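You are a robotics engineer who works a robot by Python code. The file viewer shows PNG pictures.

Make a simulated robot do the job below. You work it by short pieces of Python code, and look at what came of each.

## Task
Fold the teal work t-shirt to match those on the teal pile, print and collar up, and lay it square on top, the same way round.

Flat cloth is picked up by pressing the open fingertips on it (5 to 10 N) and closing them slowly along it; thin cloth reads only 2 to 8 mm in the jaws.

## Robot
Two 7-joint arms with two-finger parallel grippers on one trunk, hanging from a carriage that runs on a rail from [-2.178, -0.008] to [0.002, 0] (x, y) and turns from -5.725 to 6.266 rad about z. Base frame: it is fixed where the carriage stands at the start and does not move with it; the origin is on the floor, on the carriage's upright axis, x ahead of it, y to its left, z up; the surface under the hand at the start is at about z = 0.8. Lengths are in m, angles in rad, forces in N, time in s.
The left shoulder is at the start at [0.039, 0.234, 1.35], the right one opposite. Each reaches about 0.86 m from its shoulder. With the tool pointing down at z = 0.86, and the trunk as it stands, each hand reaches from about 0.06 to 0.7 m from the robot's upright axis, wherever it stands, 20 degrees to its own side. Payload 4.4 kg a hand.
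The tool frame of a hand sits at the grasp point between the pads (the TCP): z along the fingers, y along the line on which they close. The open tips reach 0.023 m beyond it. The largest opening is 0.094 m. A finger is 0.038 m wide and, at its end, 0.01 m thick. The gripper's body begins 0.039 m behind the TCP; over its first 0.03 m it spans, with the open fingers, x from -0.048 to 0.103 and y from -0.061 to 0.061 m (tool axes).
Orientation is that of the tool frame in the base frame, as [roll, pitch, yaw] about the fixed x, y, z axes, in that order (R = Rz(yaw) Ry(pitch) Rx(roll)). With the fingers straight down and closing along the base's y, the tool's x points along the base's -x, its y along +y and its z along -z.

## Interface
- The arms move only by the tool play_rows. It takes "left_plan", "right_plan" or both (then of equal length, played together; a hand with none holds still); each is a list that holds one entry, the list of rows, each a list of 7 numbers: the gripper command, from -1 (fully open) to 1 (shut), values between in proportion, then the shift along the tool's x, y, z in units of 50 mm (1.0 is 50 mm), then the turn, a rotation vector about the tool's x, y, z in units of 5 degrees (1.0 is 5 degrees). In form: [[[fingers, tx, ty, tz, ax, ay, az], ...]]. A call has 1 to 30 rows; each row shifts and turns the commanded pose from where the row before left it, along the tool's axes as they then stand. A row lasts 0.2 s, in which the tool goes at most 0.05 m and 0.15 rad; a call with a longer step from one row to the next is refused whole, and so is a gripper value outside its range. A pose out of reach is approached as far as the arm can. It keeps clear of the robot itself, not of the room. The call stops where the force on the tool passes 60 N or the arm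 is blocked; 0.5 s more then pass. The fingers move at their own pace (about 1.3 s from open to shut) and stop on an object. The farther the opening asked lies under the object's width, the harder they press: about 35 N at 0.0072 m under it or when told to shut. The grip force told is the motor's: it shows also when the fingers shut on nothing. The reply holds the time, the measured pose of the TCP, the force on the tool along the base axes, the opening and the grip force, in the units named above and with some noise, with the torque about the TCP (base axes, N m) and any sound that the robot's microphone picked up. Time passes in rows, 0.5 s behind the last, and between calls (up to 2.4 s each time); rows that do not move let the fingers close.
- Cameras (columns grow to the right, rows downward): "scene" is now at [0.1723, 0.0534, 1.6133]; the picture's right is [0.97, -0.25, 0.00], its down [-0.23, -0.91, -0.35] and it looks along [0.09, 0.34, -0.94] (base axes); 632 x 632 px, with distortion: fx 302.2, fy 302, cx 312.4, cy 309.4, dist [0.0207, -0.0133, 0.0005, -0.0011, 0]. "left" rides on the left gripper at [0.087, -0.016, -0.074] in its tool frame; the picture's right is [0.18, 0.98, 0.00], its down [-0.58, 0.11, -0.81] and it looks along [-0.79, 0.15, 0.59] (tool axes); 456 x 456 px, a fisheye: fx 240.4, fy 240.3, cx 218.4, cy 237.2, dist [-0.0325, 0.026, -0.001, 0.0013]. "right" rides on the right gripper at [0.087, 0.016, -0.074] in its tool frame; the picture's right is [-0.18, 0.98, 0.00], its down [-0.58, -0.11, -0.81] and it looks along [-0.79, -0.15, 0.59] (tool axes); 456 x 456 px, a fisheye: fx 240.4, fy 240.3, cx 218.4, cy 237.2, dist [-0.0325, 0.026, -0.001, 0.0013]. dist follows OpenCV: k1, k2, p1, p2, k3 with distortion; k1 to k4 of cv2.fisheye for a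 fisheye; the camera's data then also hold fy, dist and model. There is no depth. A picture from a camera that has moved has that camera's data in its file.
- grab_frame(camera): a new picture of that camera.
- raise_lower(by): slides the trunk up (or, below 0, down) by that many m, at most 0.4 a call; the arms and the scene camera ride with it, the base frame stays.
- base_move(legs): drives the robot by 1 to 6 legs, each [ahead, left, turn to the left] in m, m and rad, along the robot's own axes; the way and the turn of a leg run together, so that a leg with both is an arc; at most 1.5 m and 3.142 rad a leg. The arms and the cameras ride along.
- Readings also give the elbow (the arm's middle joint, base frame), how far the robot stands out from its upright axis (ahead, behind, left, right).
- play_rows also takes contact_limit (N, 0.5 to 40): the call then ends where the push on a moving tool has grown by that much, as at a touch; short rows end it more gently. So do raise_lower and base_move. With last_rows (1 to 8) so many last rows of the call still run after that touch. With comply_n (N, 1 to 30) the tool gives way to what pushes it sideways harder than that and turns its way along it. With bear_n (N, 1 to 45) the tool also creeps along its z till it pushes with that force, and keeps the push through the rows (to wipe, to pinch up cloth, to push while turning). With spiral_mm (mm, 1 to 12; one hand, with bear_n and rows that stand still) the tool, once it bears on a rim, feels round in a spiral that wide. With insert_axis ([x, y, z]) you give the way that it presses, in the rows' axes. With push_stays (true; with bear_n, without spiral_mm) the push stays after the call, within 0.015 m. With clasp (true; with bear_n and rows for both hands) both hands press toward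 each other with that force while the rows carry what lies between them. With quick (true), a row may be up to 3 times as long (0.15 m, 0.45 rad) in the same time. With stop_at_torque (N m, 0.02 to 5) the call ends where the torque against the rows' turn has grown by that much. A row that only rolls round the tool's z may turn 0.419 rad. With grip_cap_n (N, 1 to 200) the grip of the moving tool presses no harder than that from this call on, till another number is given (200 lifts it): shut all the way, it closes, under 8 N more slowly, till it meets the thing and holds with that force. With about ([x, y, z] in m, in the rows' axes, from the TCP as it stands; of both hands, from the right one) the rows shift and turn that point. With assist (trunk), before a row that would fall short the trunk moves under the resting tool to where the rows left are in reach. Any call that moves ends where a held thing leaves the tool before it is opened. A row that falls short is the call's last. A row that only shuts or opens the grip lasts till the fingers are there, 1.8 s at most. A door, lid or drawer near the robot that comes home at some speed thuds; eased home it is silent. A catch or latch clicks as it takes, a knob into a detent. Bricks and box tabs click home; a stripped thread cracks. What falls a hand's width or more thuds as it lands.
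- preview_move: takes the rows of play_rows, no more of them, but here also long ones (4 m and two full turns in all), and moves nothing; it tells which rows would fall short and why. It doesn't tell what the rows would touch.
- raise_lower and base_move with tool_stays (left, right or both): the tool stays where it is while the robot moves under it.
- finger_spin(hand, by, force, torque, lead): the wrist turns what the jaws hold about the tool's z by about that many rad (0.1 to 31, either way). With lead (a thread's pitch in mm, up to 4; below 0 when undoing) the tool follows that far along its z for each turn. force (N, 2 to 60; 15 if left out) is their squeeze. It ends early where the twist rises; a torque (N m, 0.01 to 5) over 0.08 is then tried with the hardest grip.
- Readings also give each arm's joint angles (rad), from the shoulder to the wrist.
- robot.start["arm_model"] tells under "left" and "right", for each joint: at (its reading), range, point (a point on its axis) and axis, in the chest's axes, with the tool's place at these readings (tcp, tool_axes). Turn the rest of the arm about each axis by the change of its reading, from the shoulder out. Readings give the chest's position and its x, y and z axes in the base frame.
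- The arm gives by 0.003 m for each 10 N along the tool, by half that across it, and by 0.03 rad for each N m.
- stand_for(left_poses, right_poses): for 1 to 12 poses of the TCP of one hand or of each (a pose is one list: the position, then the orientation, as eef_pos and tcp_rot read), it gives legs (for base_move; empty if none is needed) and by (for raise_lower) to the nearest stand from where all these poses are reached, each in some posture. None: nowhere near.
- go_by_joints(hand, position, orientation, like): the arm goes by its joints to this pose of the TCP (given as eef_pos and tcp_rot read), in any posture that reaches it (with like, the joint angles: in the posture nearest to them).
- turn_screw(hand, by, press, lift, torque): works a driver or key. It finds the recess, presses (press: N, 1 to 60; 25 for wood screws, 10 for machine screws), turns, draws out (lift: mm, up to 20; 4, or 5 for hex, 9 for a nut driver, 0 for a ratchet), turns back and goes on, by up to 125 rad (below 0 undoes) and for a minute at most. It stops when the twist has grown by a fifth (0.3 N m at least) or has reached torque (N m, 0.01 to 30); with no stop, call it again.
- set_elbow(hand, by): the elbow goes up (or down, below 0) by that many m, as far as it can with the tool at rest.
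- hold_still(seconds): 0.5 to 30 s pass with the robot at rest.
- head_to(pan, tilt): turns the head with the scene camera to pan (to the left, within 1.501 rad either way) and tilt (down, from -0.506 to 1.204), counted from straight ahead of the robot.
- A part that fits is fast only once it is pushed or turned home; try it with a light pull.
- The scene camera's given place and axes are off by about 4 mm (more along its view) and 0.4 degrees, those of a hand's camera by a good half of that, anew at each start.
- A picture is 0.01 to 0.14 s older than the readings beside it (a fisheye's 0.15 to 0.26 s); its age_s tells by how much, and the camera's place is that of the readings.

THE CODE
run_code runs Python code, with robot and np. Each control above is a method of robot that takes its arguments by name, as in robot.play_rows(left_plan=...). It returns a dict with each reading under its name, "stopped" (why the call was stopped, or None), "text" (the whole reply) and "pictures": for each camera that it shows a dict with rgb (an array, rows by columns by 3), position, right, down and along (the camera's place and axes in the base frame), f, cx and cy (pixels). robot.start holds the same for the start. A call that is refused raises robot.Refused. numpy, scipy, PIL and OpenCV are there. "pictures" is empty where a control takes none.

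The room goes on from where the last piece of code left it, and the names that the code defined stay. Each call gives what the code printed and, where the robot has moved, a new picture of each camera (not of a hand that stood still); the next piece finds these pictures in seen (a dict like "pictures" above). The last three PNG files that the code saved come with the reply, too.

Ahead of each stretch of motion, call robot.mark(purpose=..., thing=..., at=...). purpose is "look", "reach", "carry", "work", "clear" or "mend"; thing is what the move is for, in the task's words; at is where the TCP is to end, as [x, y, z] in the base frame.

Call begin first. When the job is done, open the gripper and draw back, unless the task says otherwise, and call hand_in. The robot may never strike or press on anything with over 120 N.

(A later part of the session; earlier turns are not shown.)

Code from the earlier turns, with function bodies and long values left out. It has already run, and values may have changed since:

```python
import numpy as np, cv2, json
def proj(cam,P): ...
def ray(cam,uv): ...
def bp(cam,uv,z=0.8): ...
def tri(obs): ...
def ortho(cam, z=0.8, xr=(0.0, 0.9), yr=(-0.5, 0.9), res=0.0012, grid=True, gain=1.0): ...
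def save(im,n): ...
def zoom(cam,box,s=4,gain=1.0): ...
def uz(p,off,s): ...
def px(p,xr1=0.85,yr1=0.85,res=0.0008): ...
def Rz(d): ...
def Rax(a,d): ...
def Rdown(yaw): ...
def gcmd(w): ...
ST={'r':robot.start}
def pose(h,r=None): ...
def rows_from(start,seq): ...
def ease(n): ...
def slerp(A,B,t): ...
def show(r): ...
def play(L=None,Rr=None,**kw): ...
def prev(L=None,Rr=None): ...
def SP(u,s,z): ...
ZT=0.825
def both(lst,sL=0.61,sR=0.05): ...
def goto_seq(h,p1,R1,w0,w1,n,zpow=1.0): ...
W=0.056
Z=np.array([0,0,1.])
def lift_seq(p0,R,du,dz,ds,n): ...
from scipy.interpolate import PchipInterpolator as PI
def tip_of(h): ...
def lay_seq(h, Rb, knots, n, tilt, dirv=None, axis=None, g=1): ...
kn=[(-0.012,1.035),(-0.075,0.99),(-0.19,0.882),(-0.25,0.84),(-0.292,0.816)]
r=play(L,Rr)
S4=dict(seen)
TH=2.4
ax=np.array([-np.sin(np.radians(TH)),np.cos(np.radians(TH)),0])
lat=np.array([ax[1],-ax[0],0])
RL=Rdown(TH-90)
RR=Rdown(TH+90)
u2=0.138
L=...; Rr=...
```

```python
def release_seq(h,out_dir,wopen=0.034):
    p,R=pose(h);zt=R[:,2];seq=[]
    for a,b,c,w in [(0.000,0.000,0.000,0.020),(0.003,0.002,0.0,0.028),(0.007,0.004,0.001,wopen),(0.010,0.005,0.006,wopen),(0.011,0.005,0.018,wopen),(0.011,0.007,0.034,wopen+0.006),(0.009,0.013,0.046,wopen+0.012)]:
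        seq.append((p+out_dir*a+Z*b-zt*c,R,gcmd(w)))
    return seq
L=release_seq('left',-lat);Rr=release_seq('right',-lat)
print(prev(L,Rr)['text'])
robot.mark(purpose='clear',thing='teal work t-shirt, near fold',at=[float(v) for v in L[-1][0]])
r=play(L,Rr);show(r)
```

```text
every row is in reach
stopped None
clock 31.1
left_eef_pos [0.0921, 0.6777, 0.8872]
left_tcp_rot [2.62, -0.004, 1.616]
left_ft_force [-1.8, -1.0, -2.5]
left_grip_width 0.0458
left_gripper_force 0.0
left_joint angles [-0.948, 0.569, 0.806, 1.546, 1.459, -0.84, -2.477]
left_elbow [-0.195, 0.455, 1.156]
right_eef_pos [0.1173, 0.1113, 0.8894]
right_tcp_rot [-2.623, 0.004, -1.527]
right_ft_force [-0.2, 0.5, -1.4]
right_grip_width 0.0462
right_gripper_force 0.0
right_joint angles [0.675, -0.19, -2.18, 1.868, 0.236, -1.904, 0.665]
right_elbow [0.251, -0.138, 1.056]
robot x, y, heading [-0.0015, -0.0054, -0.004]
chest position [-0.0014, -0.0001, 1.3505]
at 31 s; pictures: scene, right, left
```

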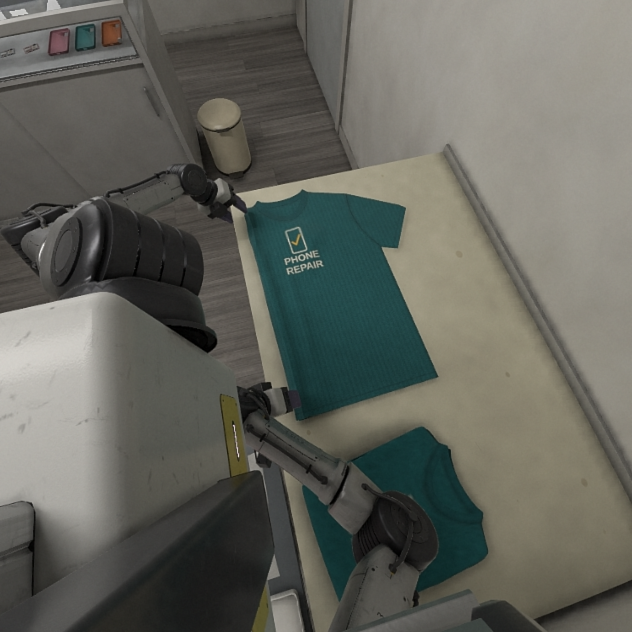

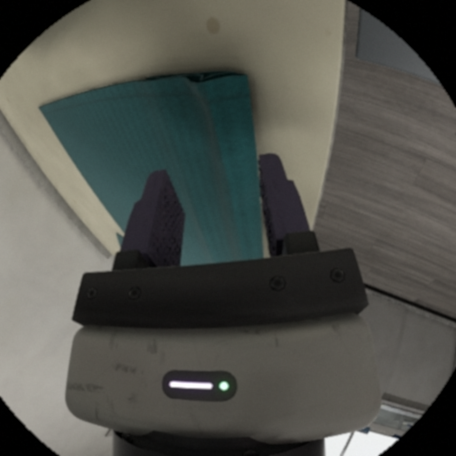

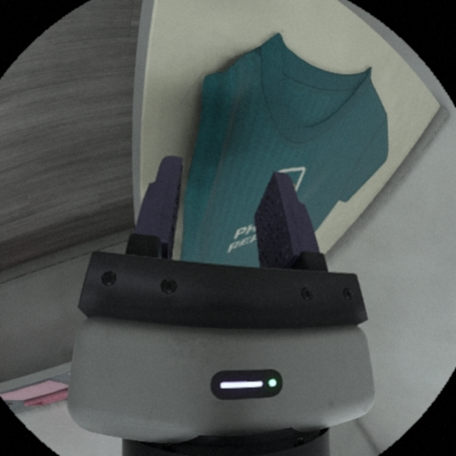

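```python
S5=dict(seen)
save(ortho(S5['scene'],0.805,(0.0,0.7),(0.0,0.85),0.0008,gain=1.7),'o3.png')
save(zoom(S5['right'],(30,50,290,270),4,2.2),'z2.png')
save(ortho(S5['left'],0.807,(0.05,0.45),(0.45,0.85),0.0005,gain=1.6),'o2.png')
```

```text
at 31 s; pictures: o3.png, z2.png, o2.png
```

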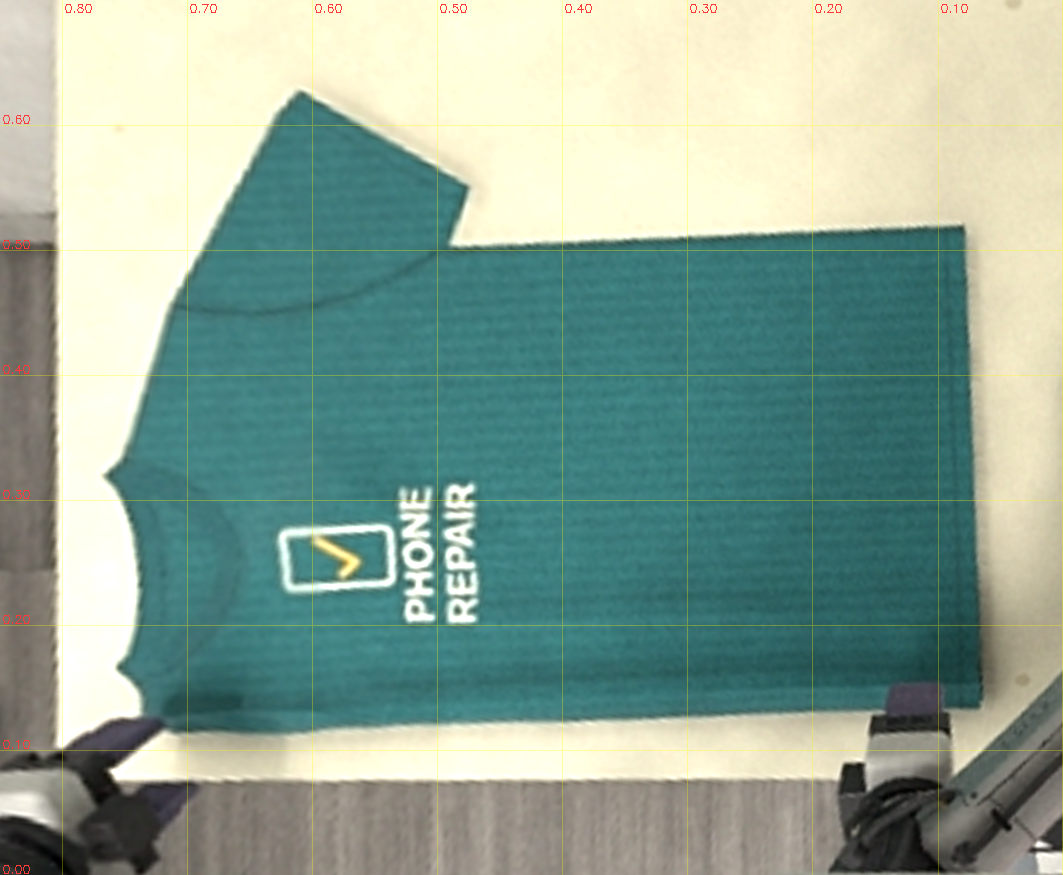

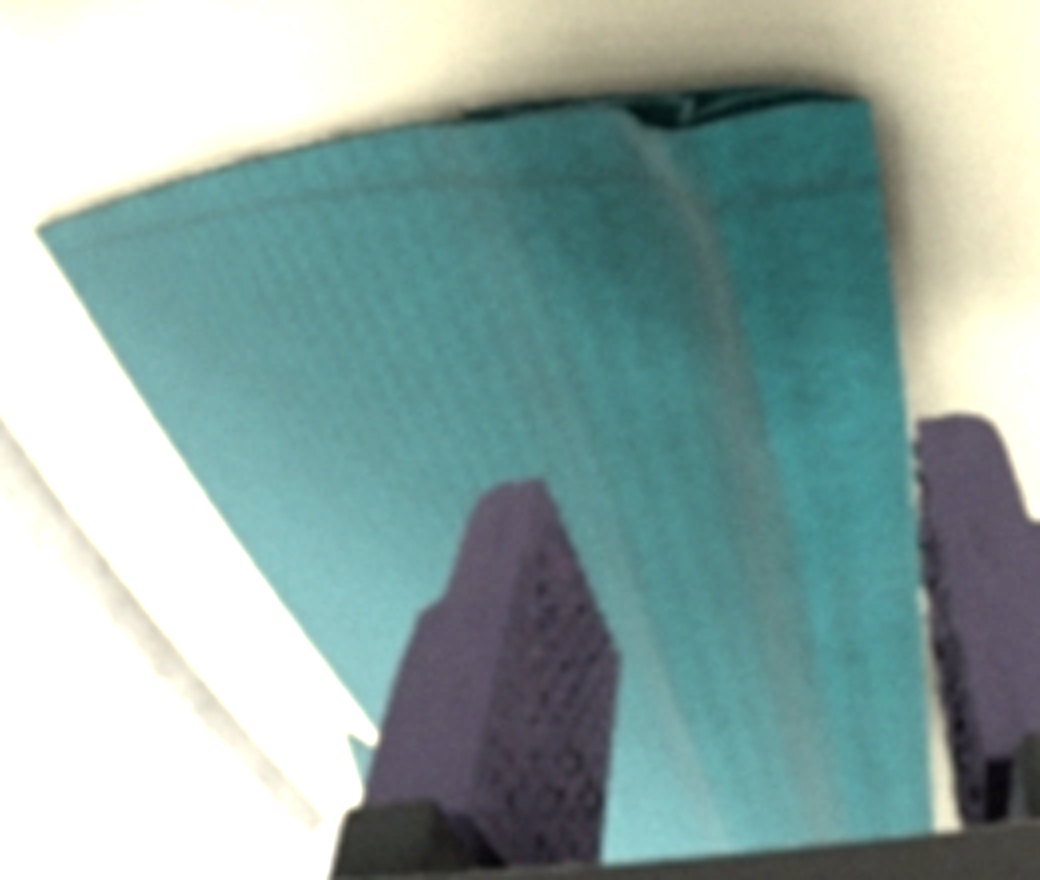

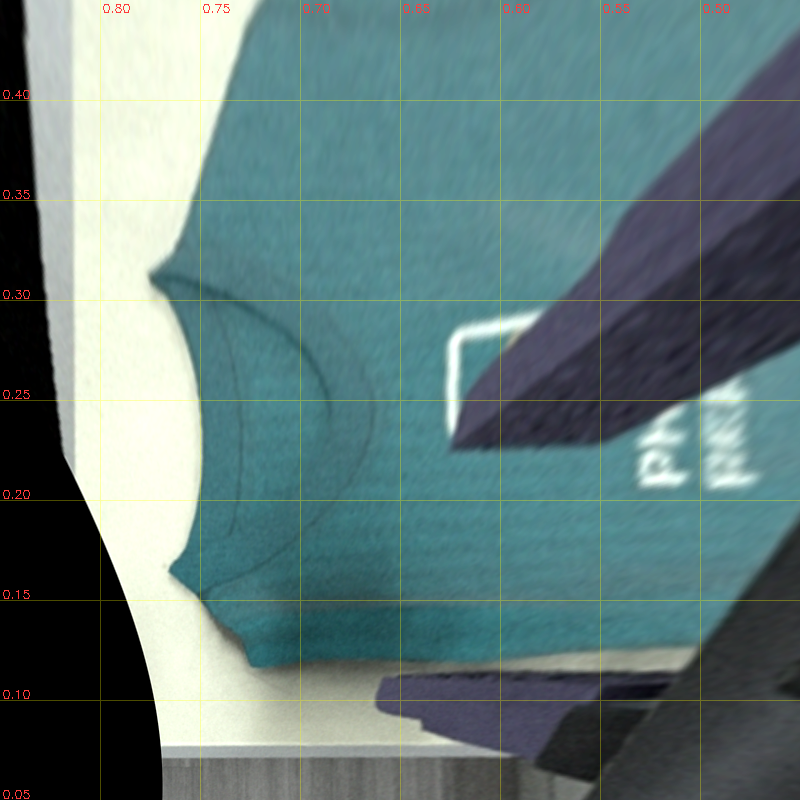

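```python
u2=0.140
DZ=0.08
pL=SP(u2,0.615,0.834+DZ);pR=SP(u2,0.047,0.834+DZ)
L=goto_seq('left',pL,RL,0.046,W,12,0.6);Rr=goto_seq('right',pR,RR,0.046,W,12,0.6)
print(prev(L,Rr)['text'])
robot.mark(purpose='reach',thing='teal work t-shirt, far fold line',at=[float(pL[0]),float(pL[1]),0.834])
r=play(L,Rr)
r=robot.raise_lower(by=-DZ);ST['r']=r;show(r)
```

```text
every row is in reach
stopped None
clock 35.5
left_eef_pos [0.3868, 0.6898, 0.8357]
left_tcp_rot [3.14, 0.002, 1.614]
left_ft_force [-0.7, -1.3, -0.5]
left_grip_width 0.0563
left_gripper_force 0.0
left_joint angles [0.157, 0.993, -0.073, 1.07, 1.018, -1.393, -1.911]
left_elbow [0.102, 0.547, 1.071]
right_eef_pos [0.4107, 0.1215, 0.8353]
right_tcp_rot [-3.14, -0.002, -1.525]
right_ft_force [-1.3, -0.4, -0.3]
right_grip_width 0.0567
right_gripper_force 0.1
right_joint angles [1.004, -0.028, -1.662, 1.37, 1.021, -1.405, -0.143]
right_elbow [0.352, -0.193, 1.067]
robot x, y, heading [-0.0015, -0.0054, -0.004]
chest position [-0.0012, 0.0002, 1.2701]
at 36 s; pictures: scene, right, left
```

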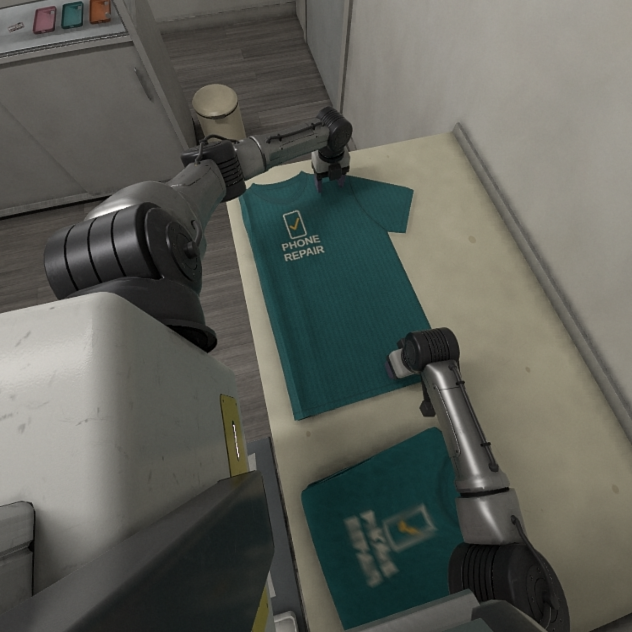

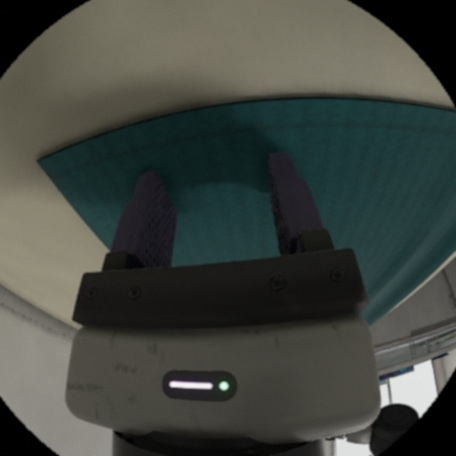

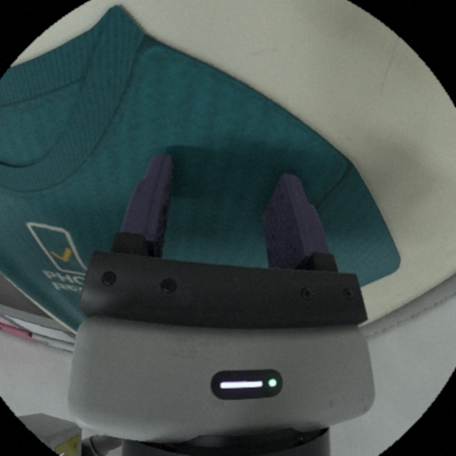

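```python
S6=dict(seen)
c=bp(S6['left'],(118,5),0.804)[0];hF=bp(S6['right'],(37,160),0.804)[0]
print(c,hF,(pose('left')[0]-c)@lat+0.076,0.2478-(hF-pose('right')[0])@lat)
g=gcmd(W)
robot.mark(purpose='work',thing='teal work t-shirt, pinch far fold line',at=[float(pL[0]),float(pL[1]),0.826])
rows=[[g,0,0,0.1,0,0,0]]+[[g,0,0,0,0,0,0]]*7+[[gcmd(w),0,0,0,0,0,0] for w in (0.049,0.042,0.035,0.028,0.021,0.014)]+[[1,0,0,0,0,0,0]]*2
r=robot.play_rows(left_plan=[rows],right_plan=[rows],bear_n=7);ST['r']=r;show(r)
```

```text
[0.3273 0.7764 0.804 ] [0.5175 0.0805 0.804 ] 0.13184599088371163 0.14277838861948983
stopped None
clock 45.6
left_eef_pos [0.3876, 0.6911, 0.8258]
left_tcp_rot [3.14, -0.004, 1.613]
left_ft_force [-1.4, -1.6, 6.5]
left_grip_width 0.0053
left_gripper_force 6.6
left_joint angles [0.173, 0.977, -0.087, 1.038, 1.004, -1.372, -1.925]
left_elbow [0.105, 0.543, 1.067]
right_eef_pos [0.4102, 0.1227, 0.8255]
right_tcp_rot [-3.138, 0.002, -1.525]
right_ft_force [-1.4, -0.3, 9.3]
right_grip_width 0.0059
right_gripper_force 7.5
right_joint angles [0.988, -0.033, -1.665, 1.349, 1.005, -1.388, -0.154]
right_elbow [0.349, -0.191, 1.062]
robot x, y, heading [-0.0015, -0.0054, -0.004]
chest position [-0.0011, 0.0006, 1.2702]
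at 46 s; pictures: scene, right, left
```

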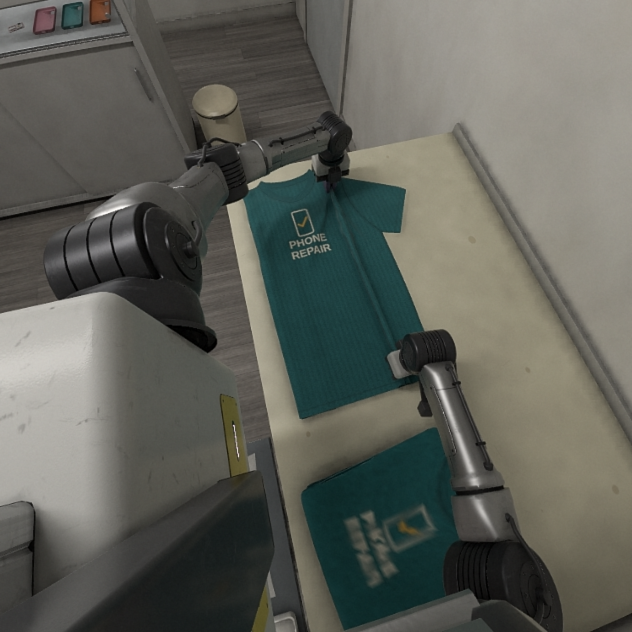

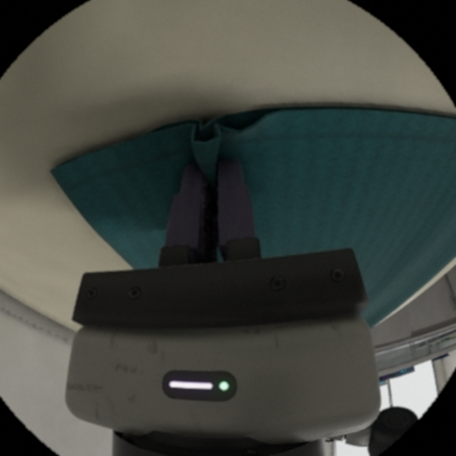

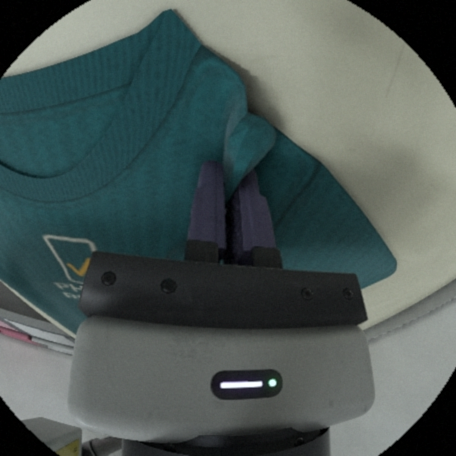

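```python
S7=dict(seen)
save(ortho(S7['scene'],0.805,(0.0,0.7),(0.0,0.85),0.0008,gain=1.7),'o3.png')
save(zoom(S7['right'],(130,80,330,270),5,2.5),'z1.png')
save(zoom(S7['left'],(150,40,330,270),4,2.0),'z2.png')
```

```text
at 46 s; pictures: o3.png, z1.png, z2.png
```

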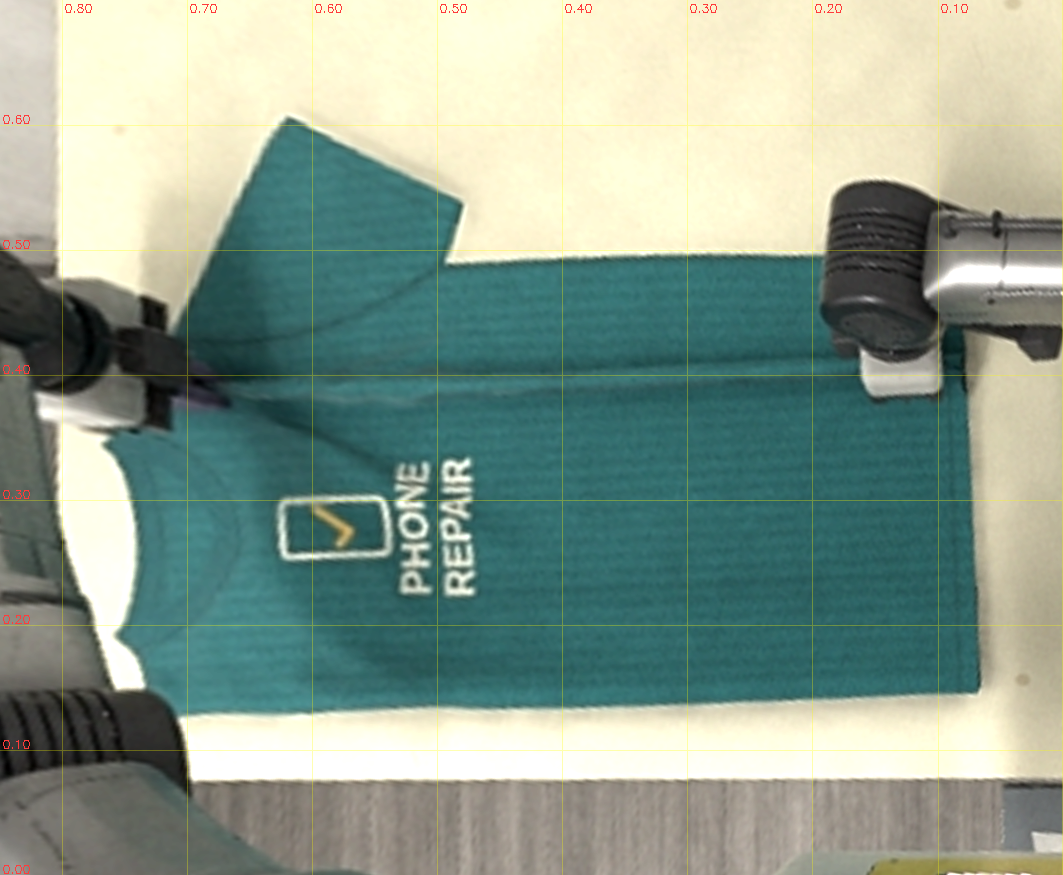

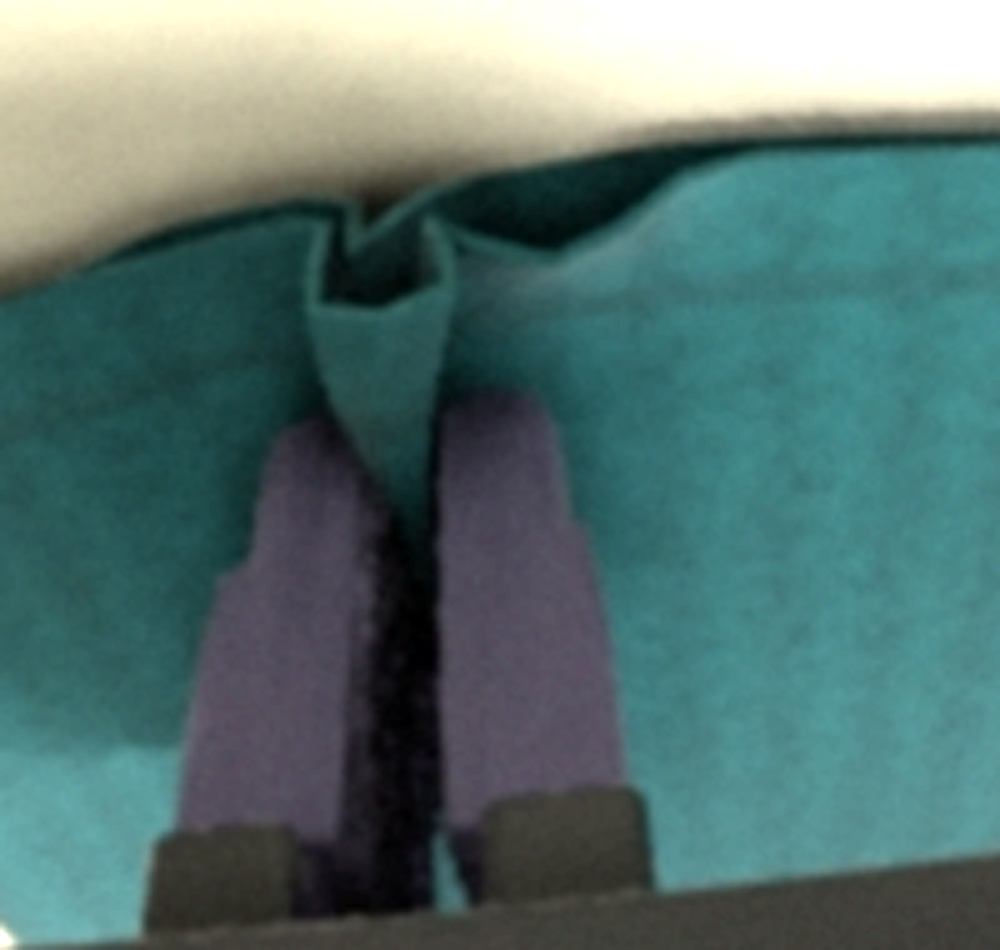

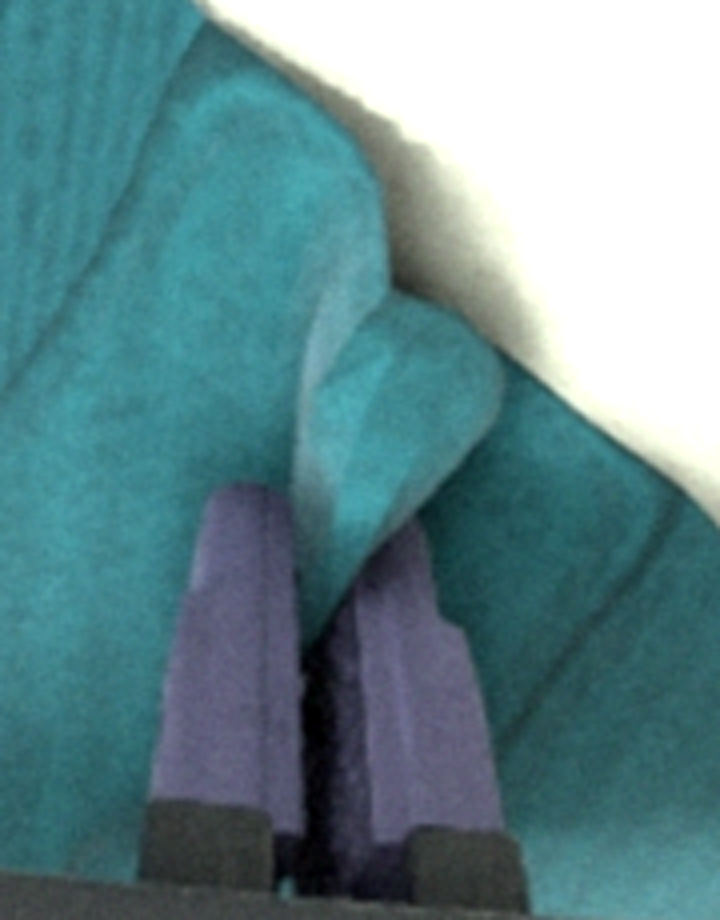

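```python
pL0,_=pose('left');pR0,_=pose('right')
def lift_seq(p0,R,du,dz,ds,n,pw=1.0):
    return [(p0+lat*du*t**pw+Z*dz*t+ax*ds*min(1,3*t),R,1) for t in ease(n)]
for du in (-0.25,-0.265,-0.28):
    L=lift_seq(pL0,RL,du,0.246,0.002,18);Rr=lift_seq(pR0,RR,du,0.246,-0.002,18)
    print(du,L[-1][0],Rr[-1][0],prev(L,Rr)['text'])
```

```text
-0.25 [0.1377 0.6826 1.0718] [0.1605 0.1102 1.0715] every row is in reach
-0.265 [0.1227 0.682  1.0718] [0.1455 0.1096 1.0715] every row is in reach
-0.28 [0.1078 0.6814 1.0718] [0.1305 0.109  1.0715] right hand would fall short: row 17, 18 (row 17: the arm would meet the robot's body; short by 0.003 m and 0.0 rad; the last pose is in reach with the trunk moved by 0.1 m; with assist the robot looks for a place from which the rows are in reach)
at 46 s; pictures: scene
```

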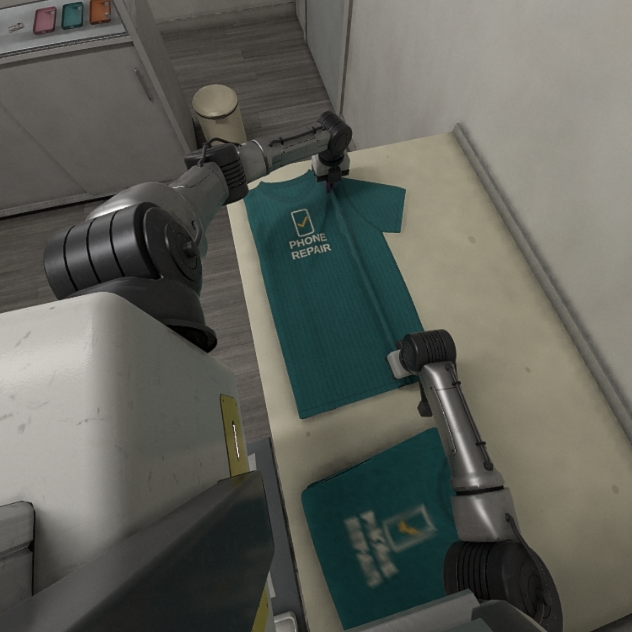

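```python
LL=lift_seq(pL0,RL,-0.26,0.246,0.002,18);LR=lift_seq(pR0,RR,-0.26,0.246,-0.002,18)
robot.mark(purpose='work',thing='teal work t-shirt, lift far fold line',at=[float(v) for v in LL[-1][0]])
r=play(LL[:8],LR[:8]);show(r)
```

```text
stopped None
clock 47.7
left_eef_pos [0.2759, 0.687, 0.9271]
left_tcp_rot [3.14, 0.003, 1.611]
left_ft_force [-0.8, -1.8, -1.2]
left_grip_width 0.0049
left_gripper_force 6.7
left_joint angles [-0.62, 1.103, 0.581, 1.56, 1.197, -1.48, -1.792]
left_elbow [-0.029, 0.576, 1.13]
right_eef_pos [0.2999, 0.1148, 0.9267]
right_tcp_rot [3.138, -0.002, -1.534]
right_ft_force [-0.7, 0.8, -0.7]
right_grip_width 0.0049
right_gripper_force 3.4
right_joint angles [1.023, 0.009, -1.623, 1.85, 1.031, -1.669, 0.223]
right_elbow [0.357, -0.206, 1.073]
robot x, y, heading [-0.0015, -0.0054, -0.004]
chest position [-0.0013, -0.0, 1.2701]
at 48 s; pictures: scene, right, left
```

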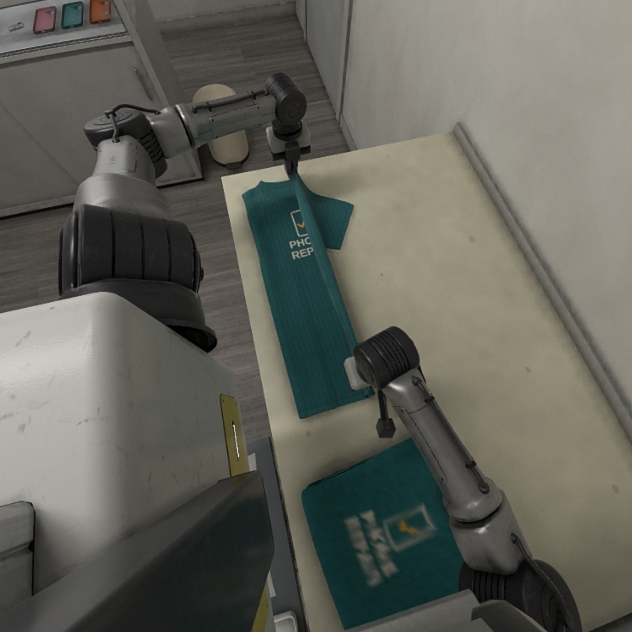

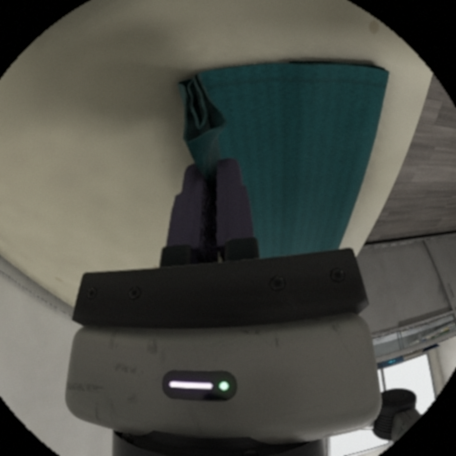

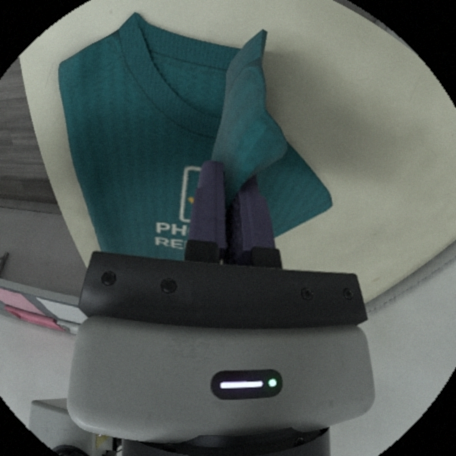

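```python
S8=dict(seen)
save(zoom(S8['right'],(140,50,300,220),5,2.5),'z1.png')
r=play(LL[8:],LR[8:]);show(r)
```

```text
stopped None
clock 51.1
left_eef_pos [0.128, 0.6818, 1.0705]
left_tcp_rot [3.142, 0.005, 1.611]
left_ft_force [0.6, -2.7, -0.8]
left_grip_width 0.0049
left_gripper_force 6.8
left_joint angles [-0.963, 0.834, 1.333, 1.904, 1.262, -1.909, -1.937]
left_elbow [-0.145, 0.532, 1.134]
right_eef_pos [0.1497, 0.1096, 1.0714]
right_tcp_rot [-3.138, 0.0, -1.529]
right_ft_force [-0.3, 1.3, -1.4]
right_grip_width 0.0049
right_gripper_force 4.3
right_joint angles [1.365, -0.248, -1.616, 2.243, 1.415, -1.702, 0.871]
right_elbow [0.386, -0.112, 1.197]
robot x, y, heading [-0.0015, -0.0054, -0.004]
chest position [-0.0014, -0.0001, 1.2706]
at 51 s; pictures: scene, right, left, z1.png
```

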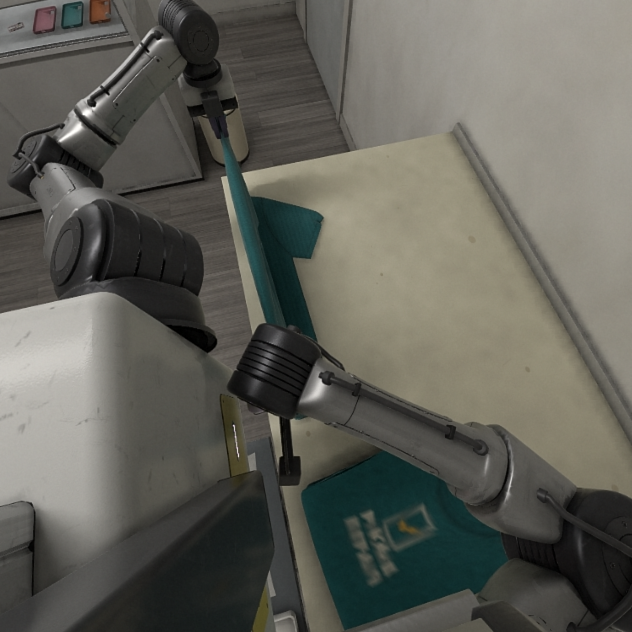

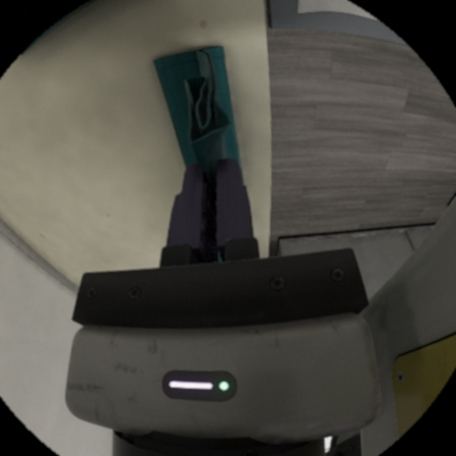

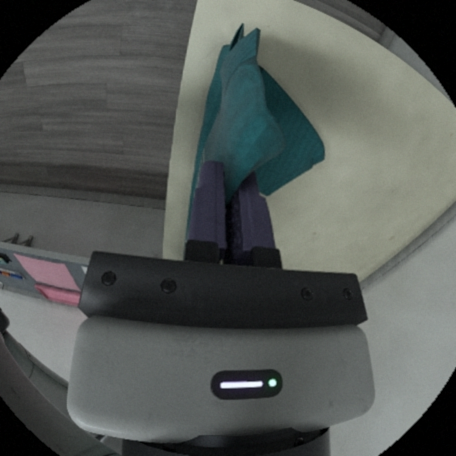

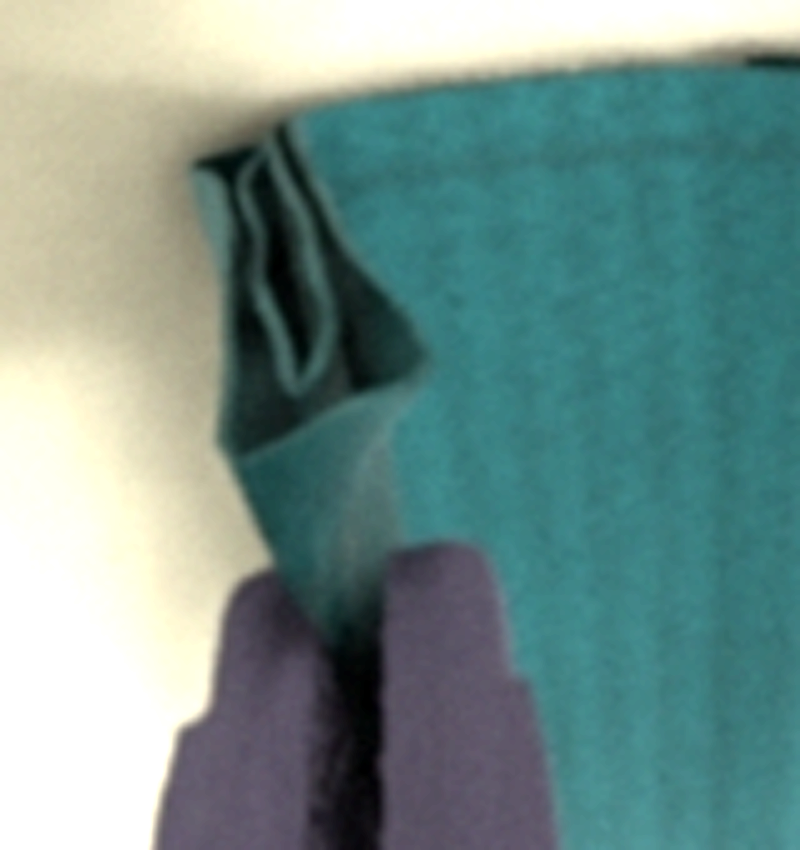

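```python
S9=dict(seen)
save(zoom(S9['scene'],(190,100,350,340),5,2.2),'z1.png')
save(zoom(S9['left'],(160,10,340,260),5,2.0),'z2.png')
save(ortho(S9['scene'],0.803,(0.0,0.5),(0.0,0.85),0.0008,gain=1.9),'o3.png')
print(bp(S9['right'],[(153,60),(222,46)],0.803))
```

```text
[[0.2328 0.0706 0.803 ]
 [0.1383 0.0694 0.803 ]]
at 51 s; pictures: z1.png, z2.png, o3.png
```

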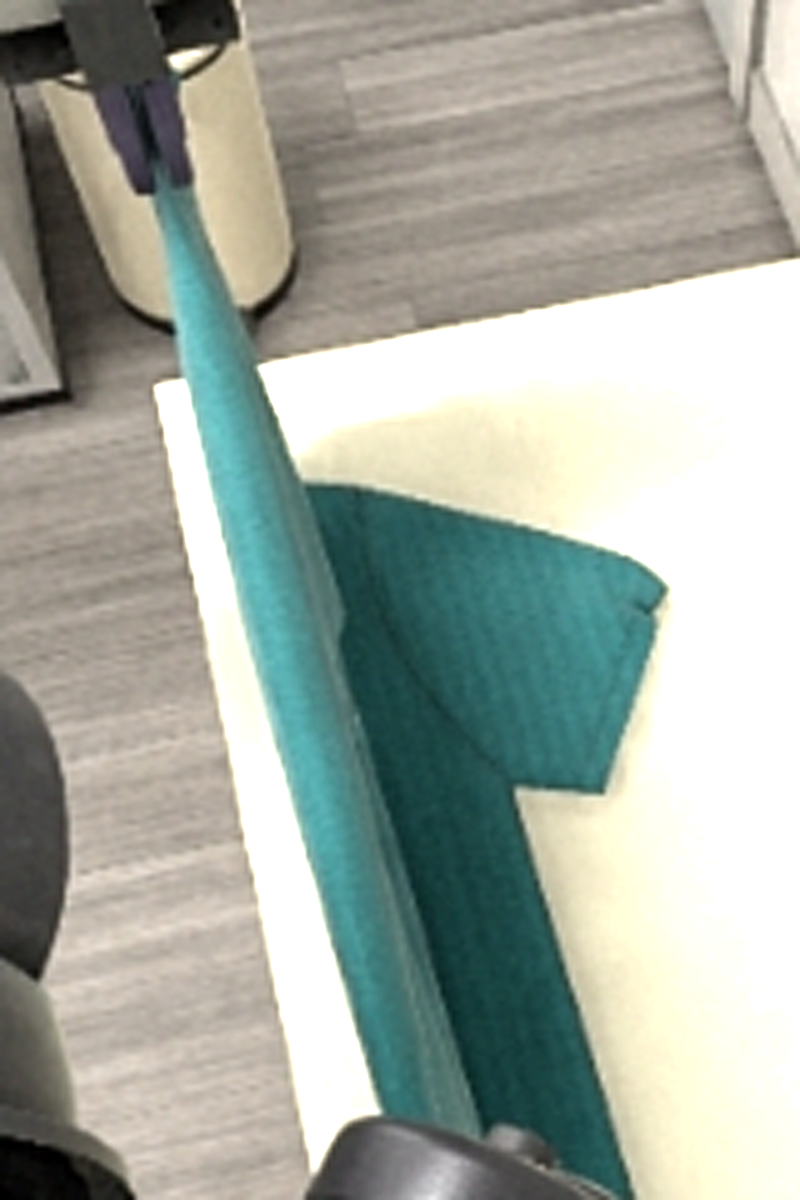

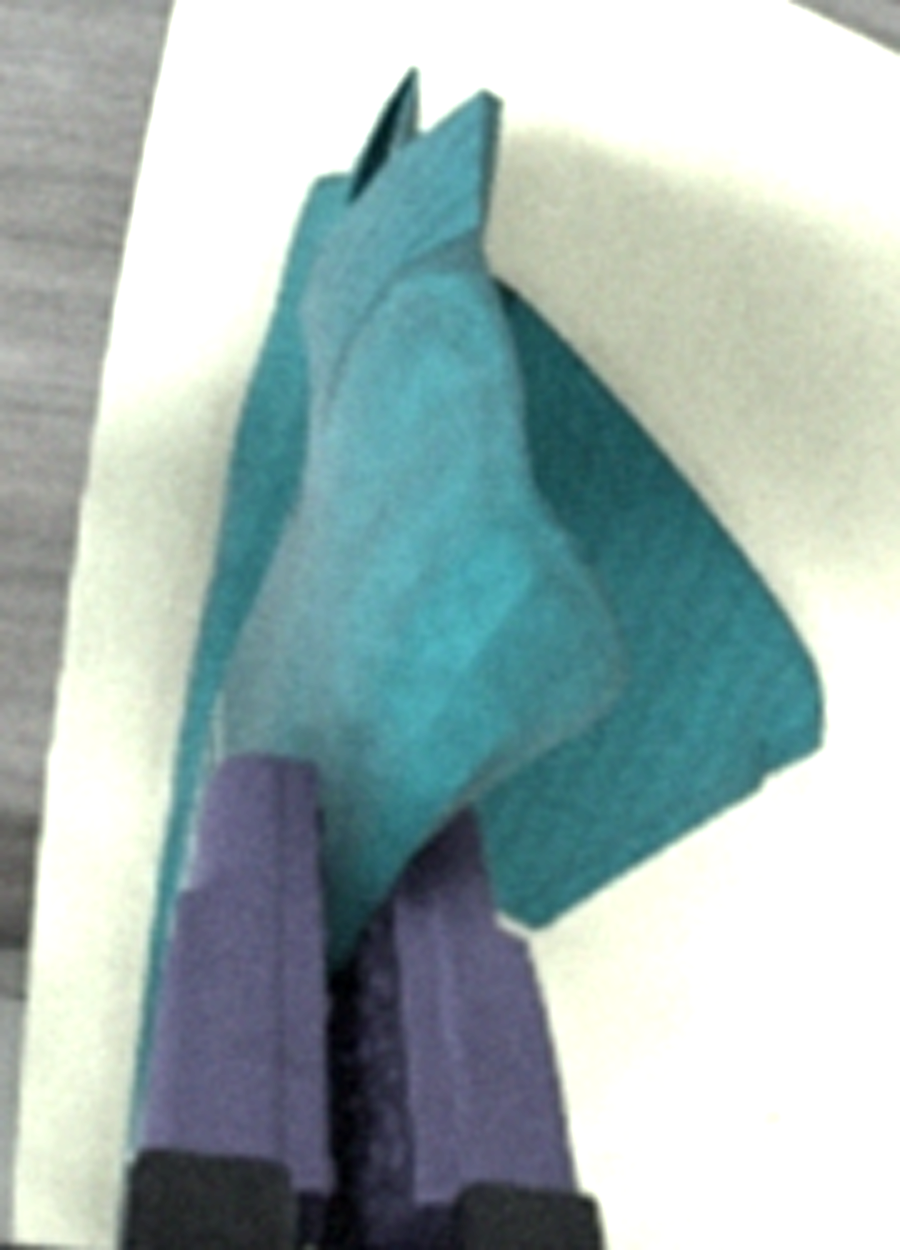

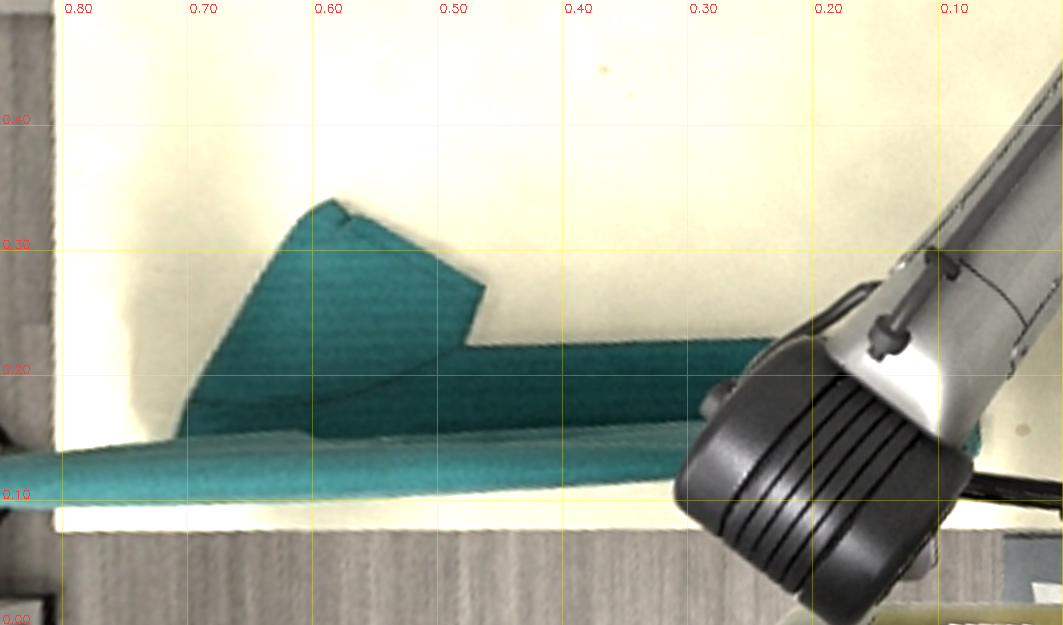

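```python
kn=[(0.004,1.032),(0.050,0.996),(0.157,0.880),(0.200,0.844),(0.236,0.817)]
L=lay_seq('left',RL,kn,24,30);Rr=lay_seq('right',RR,kn,24,30)
print(L[-1][0],Rr[-1][0],prev(L,Rr)['text'])
robot.mark(purpose='work',thing='teal work t-shirt, fold far side under',at=[float(v) for v in L[-1][0]])
r=play(L,Rr);show(r)
```

```text
[0.3753 0.692  0.8369] [0.3971 0.12   0.8369] every row is in reach
stopped None
clock 58.3
left_eef_pos [0.3744, 0.6942, 0.8374]
left_tcp_rot [-2.616, -0.002, 1.621]
left_ft_force [-0.5, -1.8, 0.6]
left_grip_width 0.0049
left_gripper_force 6.6
left_joint angles [0.646, 0.901, -0.534, 0.572, 0.853, -1.726, -2.039]
left_elbow [0.208, 0.518, 1.092]
right_eef_pos [0.3968, 0.1203, 0.8369]
right_tcp_rot [2.613, 0.002, -1.529]
right_ft_force [-1.2, 0.3, -0.3]
right_grip_width 0.0049
right_gripper_force 4.0
right_joint angles [1.037, -0.115, -1.669, 1.042, 1.606, -1.503, -0.452]
right_elbow [0.354, -0.161, 1.08]
robot x, y, heading [-0.0015, -0.0054, -0.004]
chest position [-0.0015, -0.0001, 1.2709]
at 58 s; pictures: scene, right, left
```

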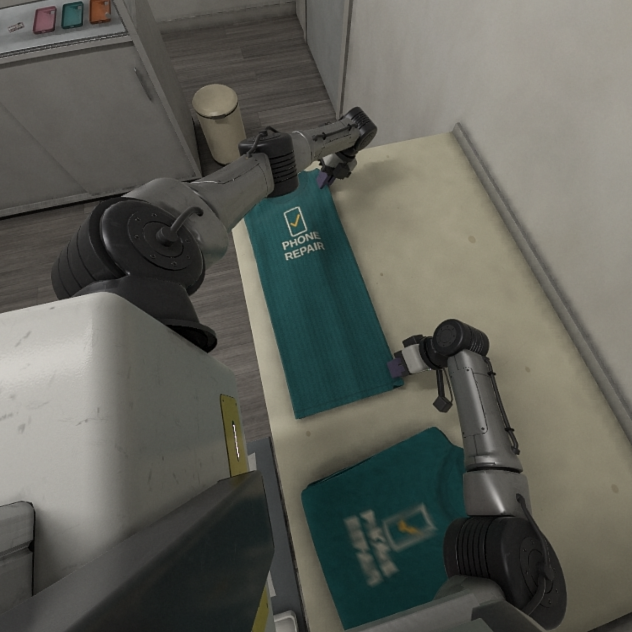

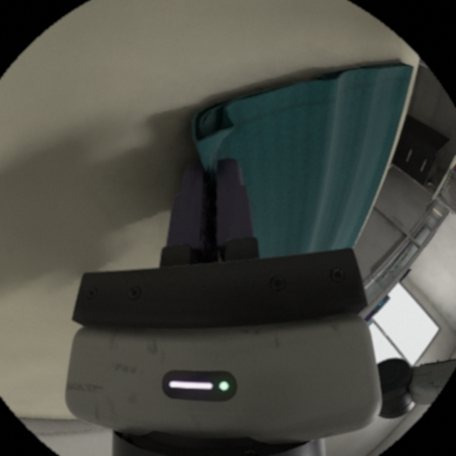

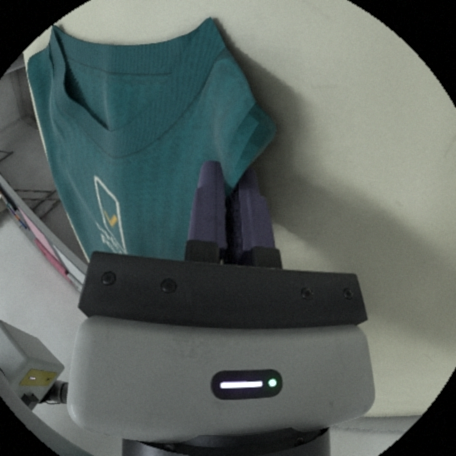

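```python
S10=dict(seen)
save(ortho(S10['scene'],0.807,(0.0,0.55),(0.0,0.85),0.0008,gain=1.8),'o3.png')
save(zoom(S10['right'],(170,40,430,270),4,2.3),'z1.png')
save(zoom(S10['left'],(20,10,300,270),4,1.9),'z2.png')
```

```text
at 58 s; pictures: o3.png, z1.png, z2.png
```

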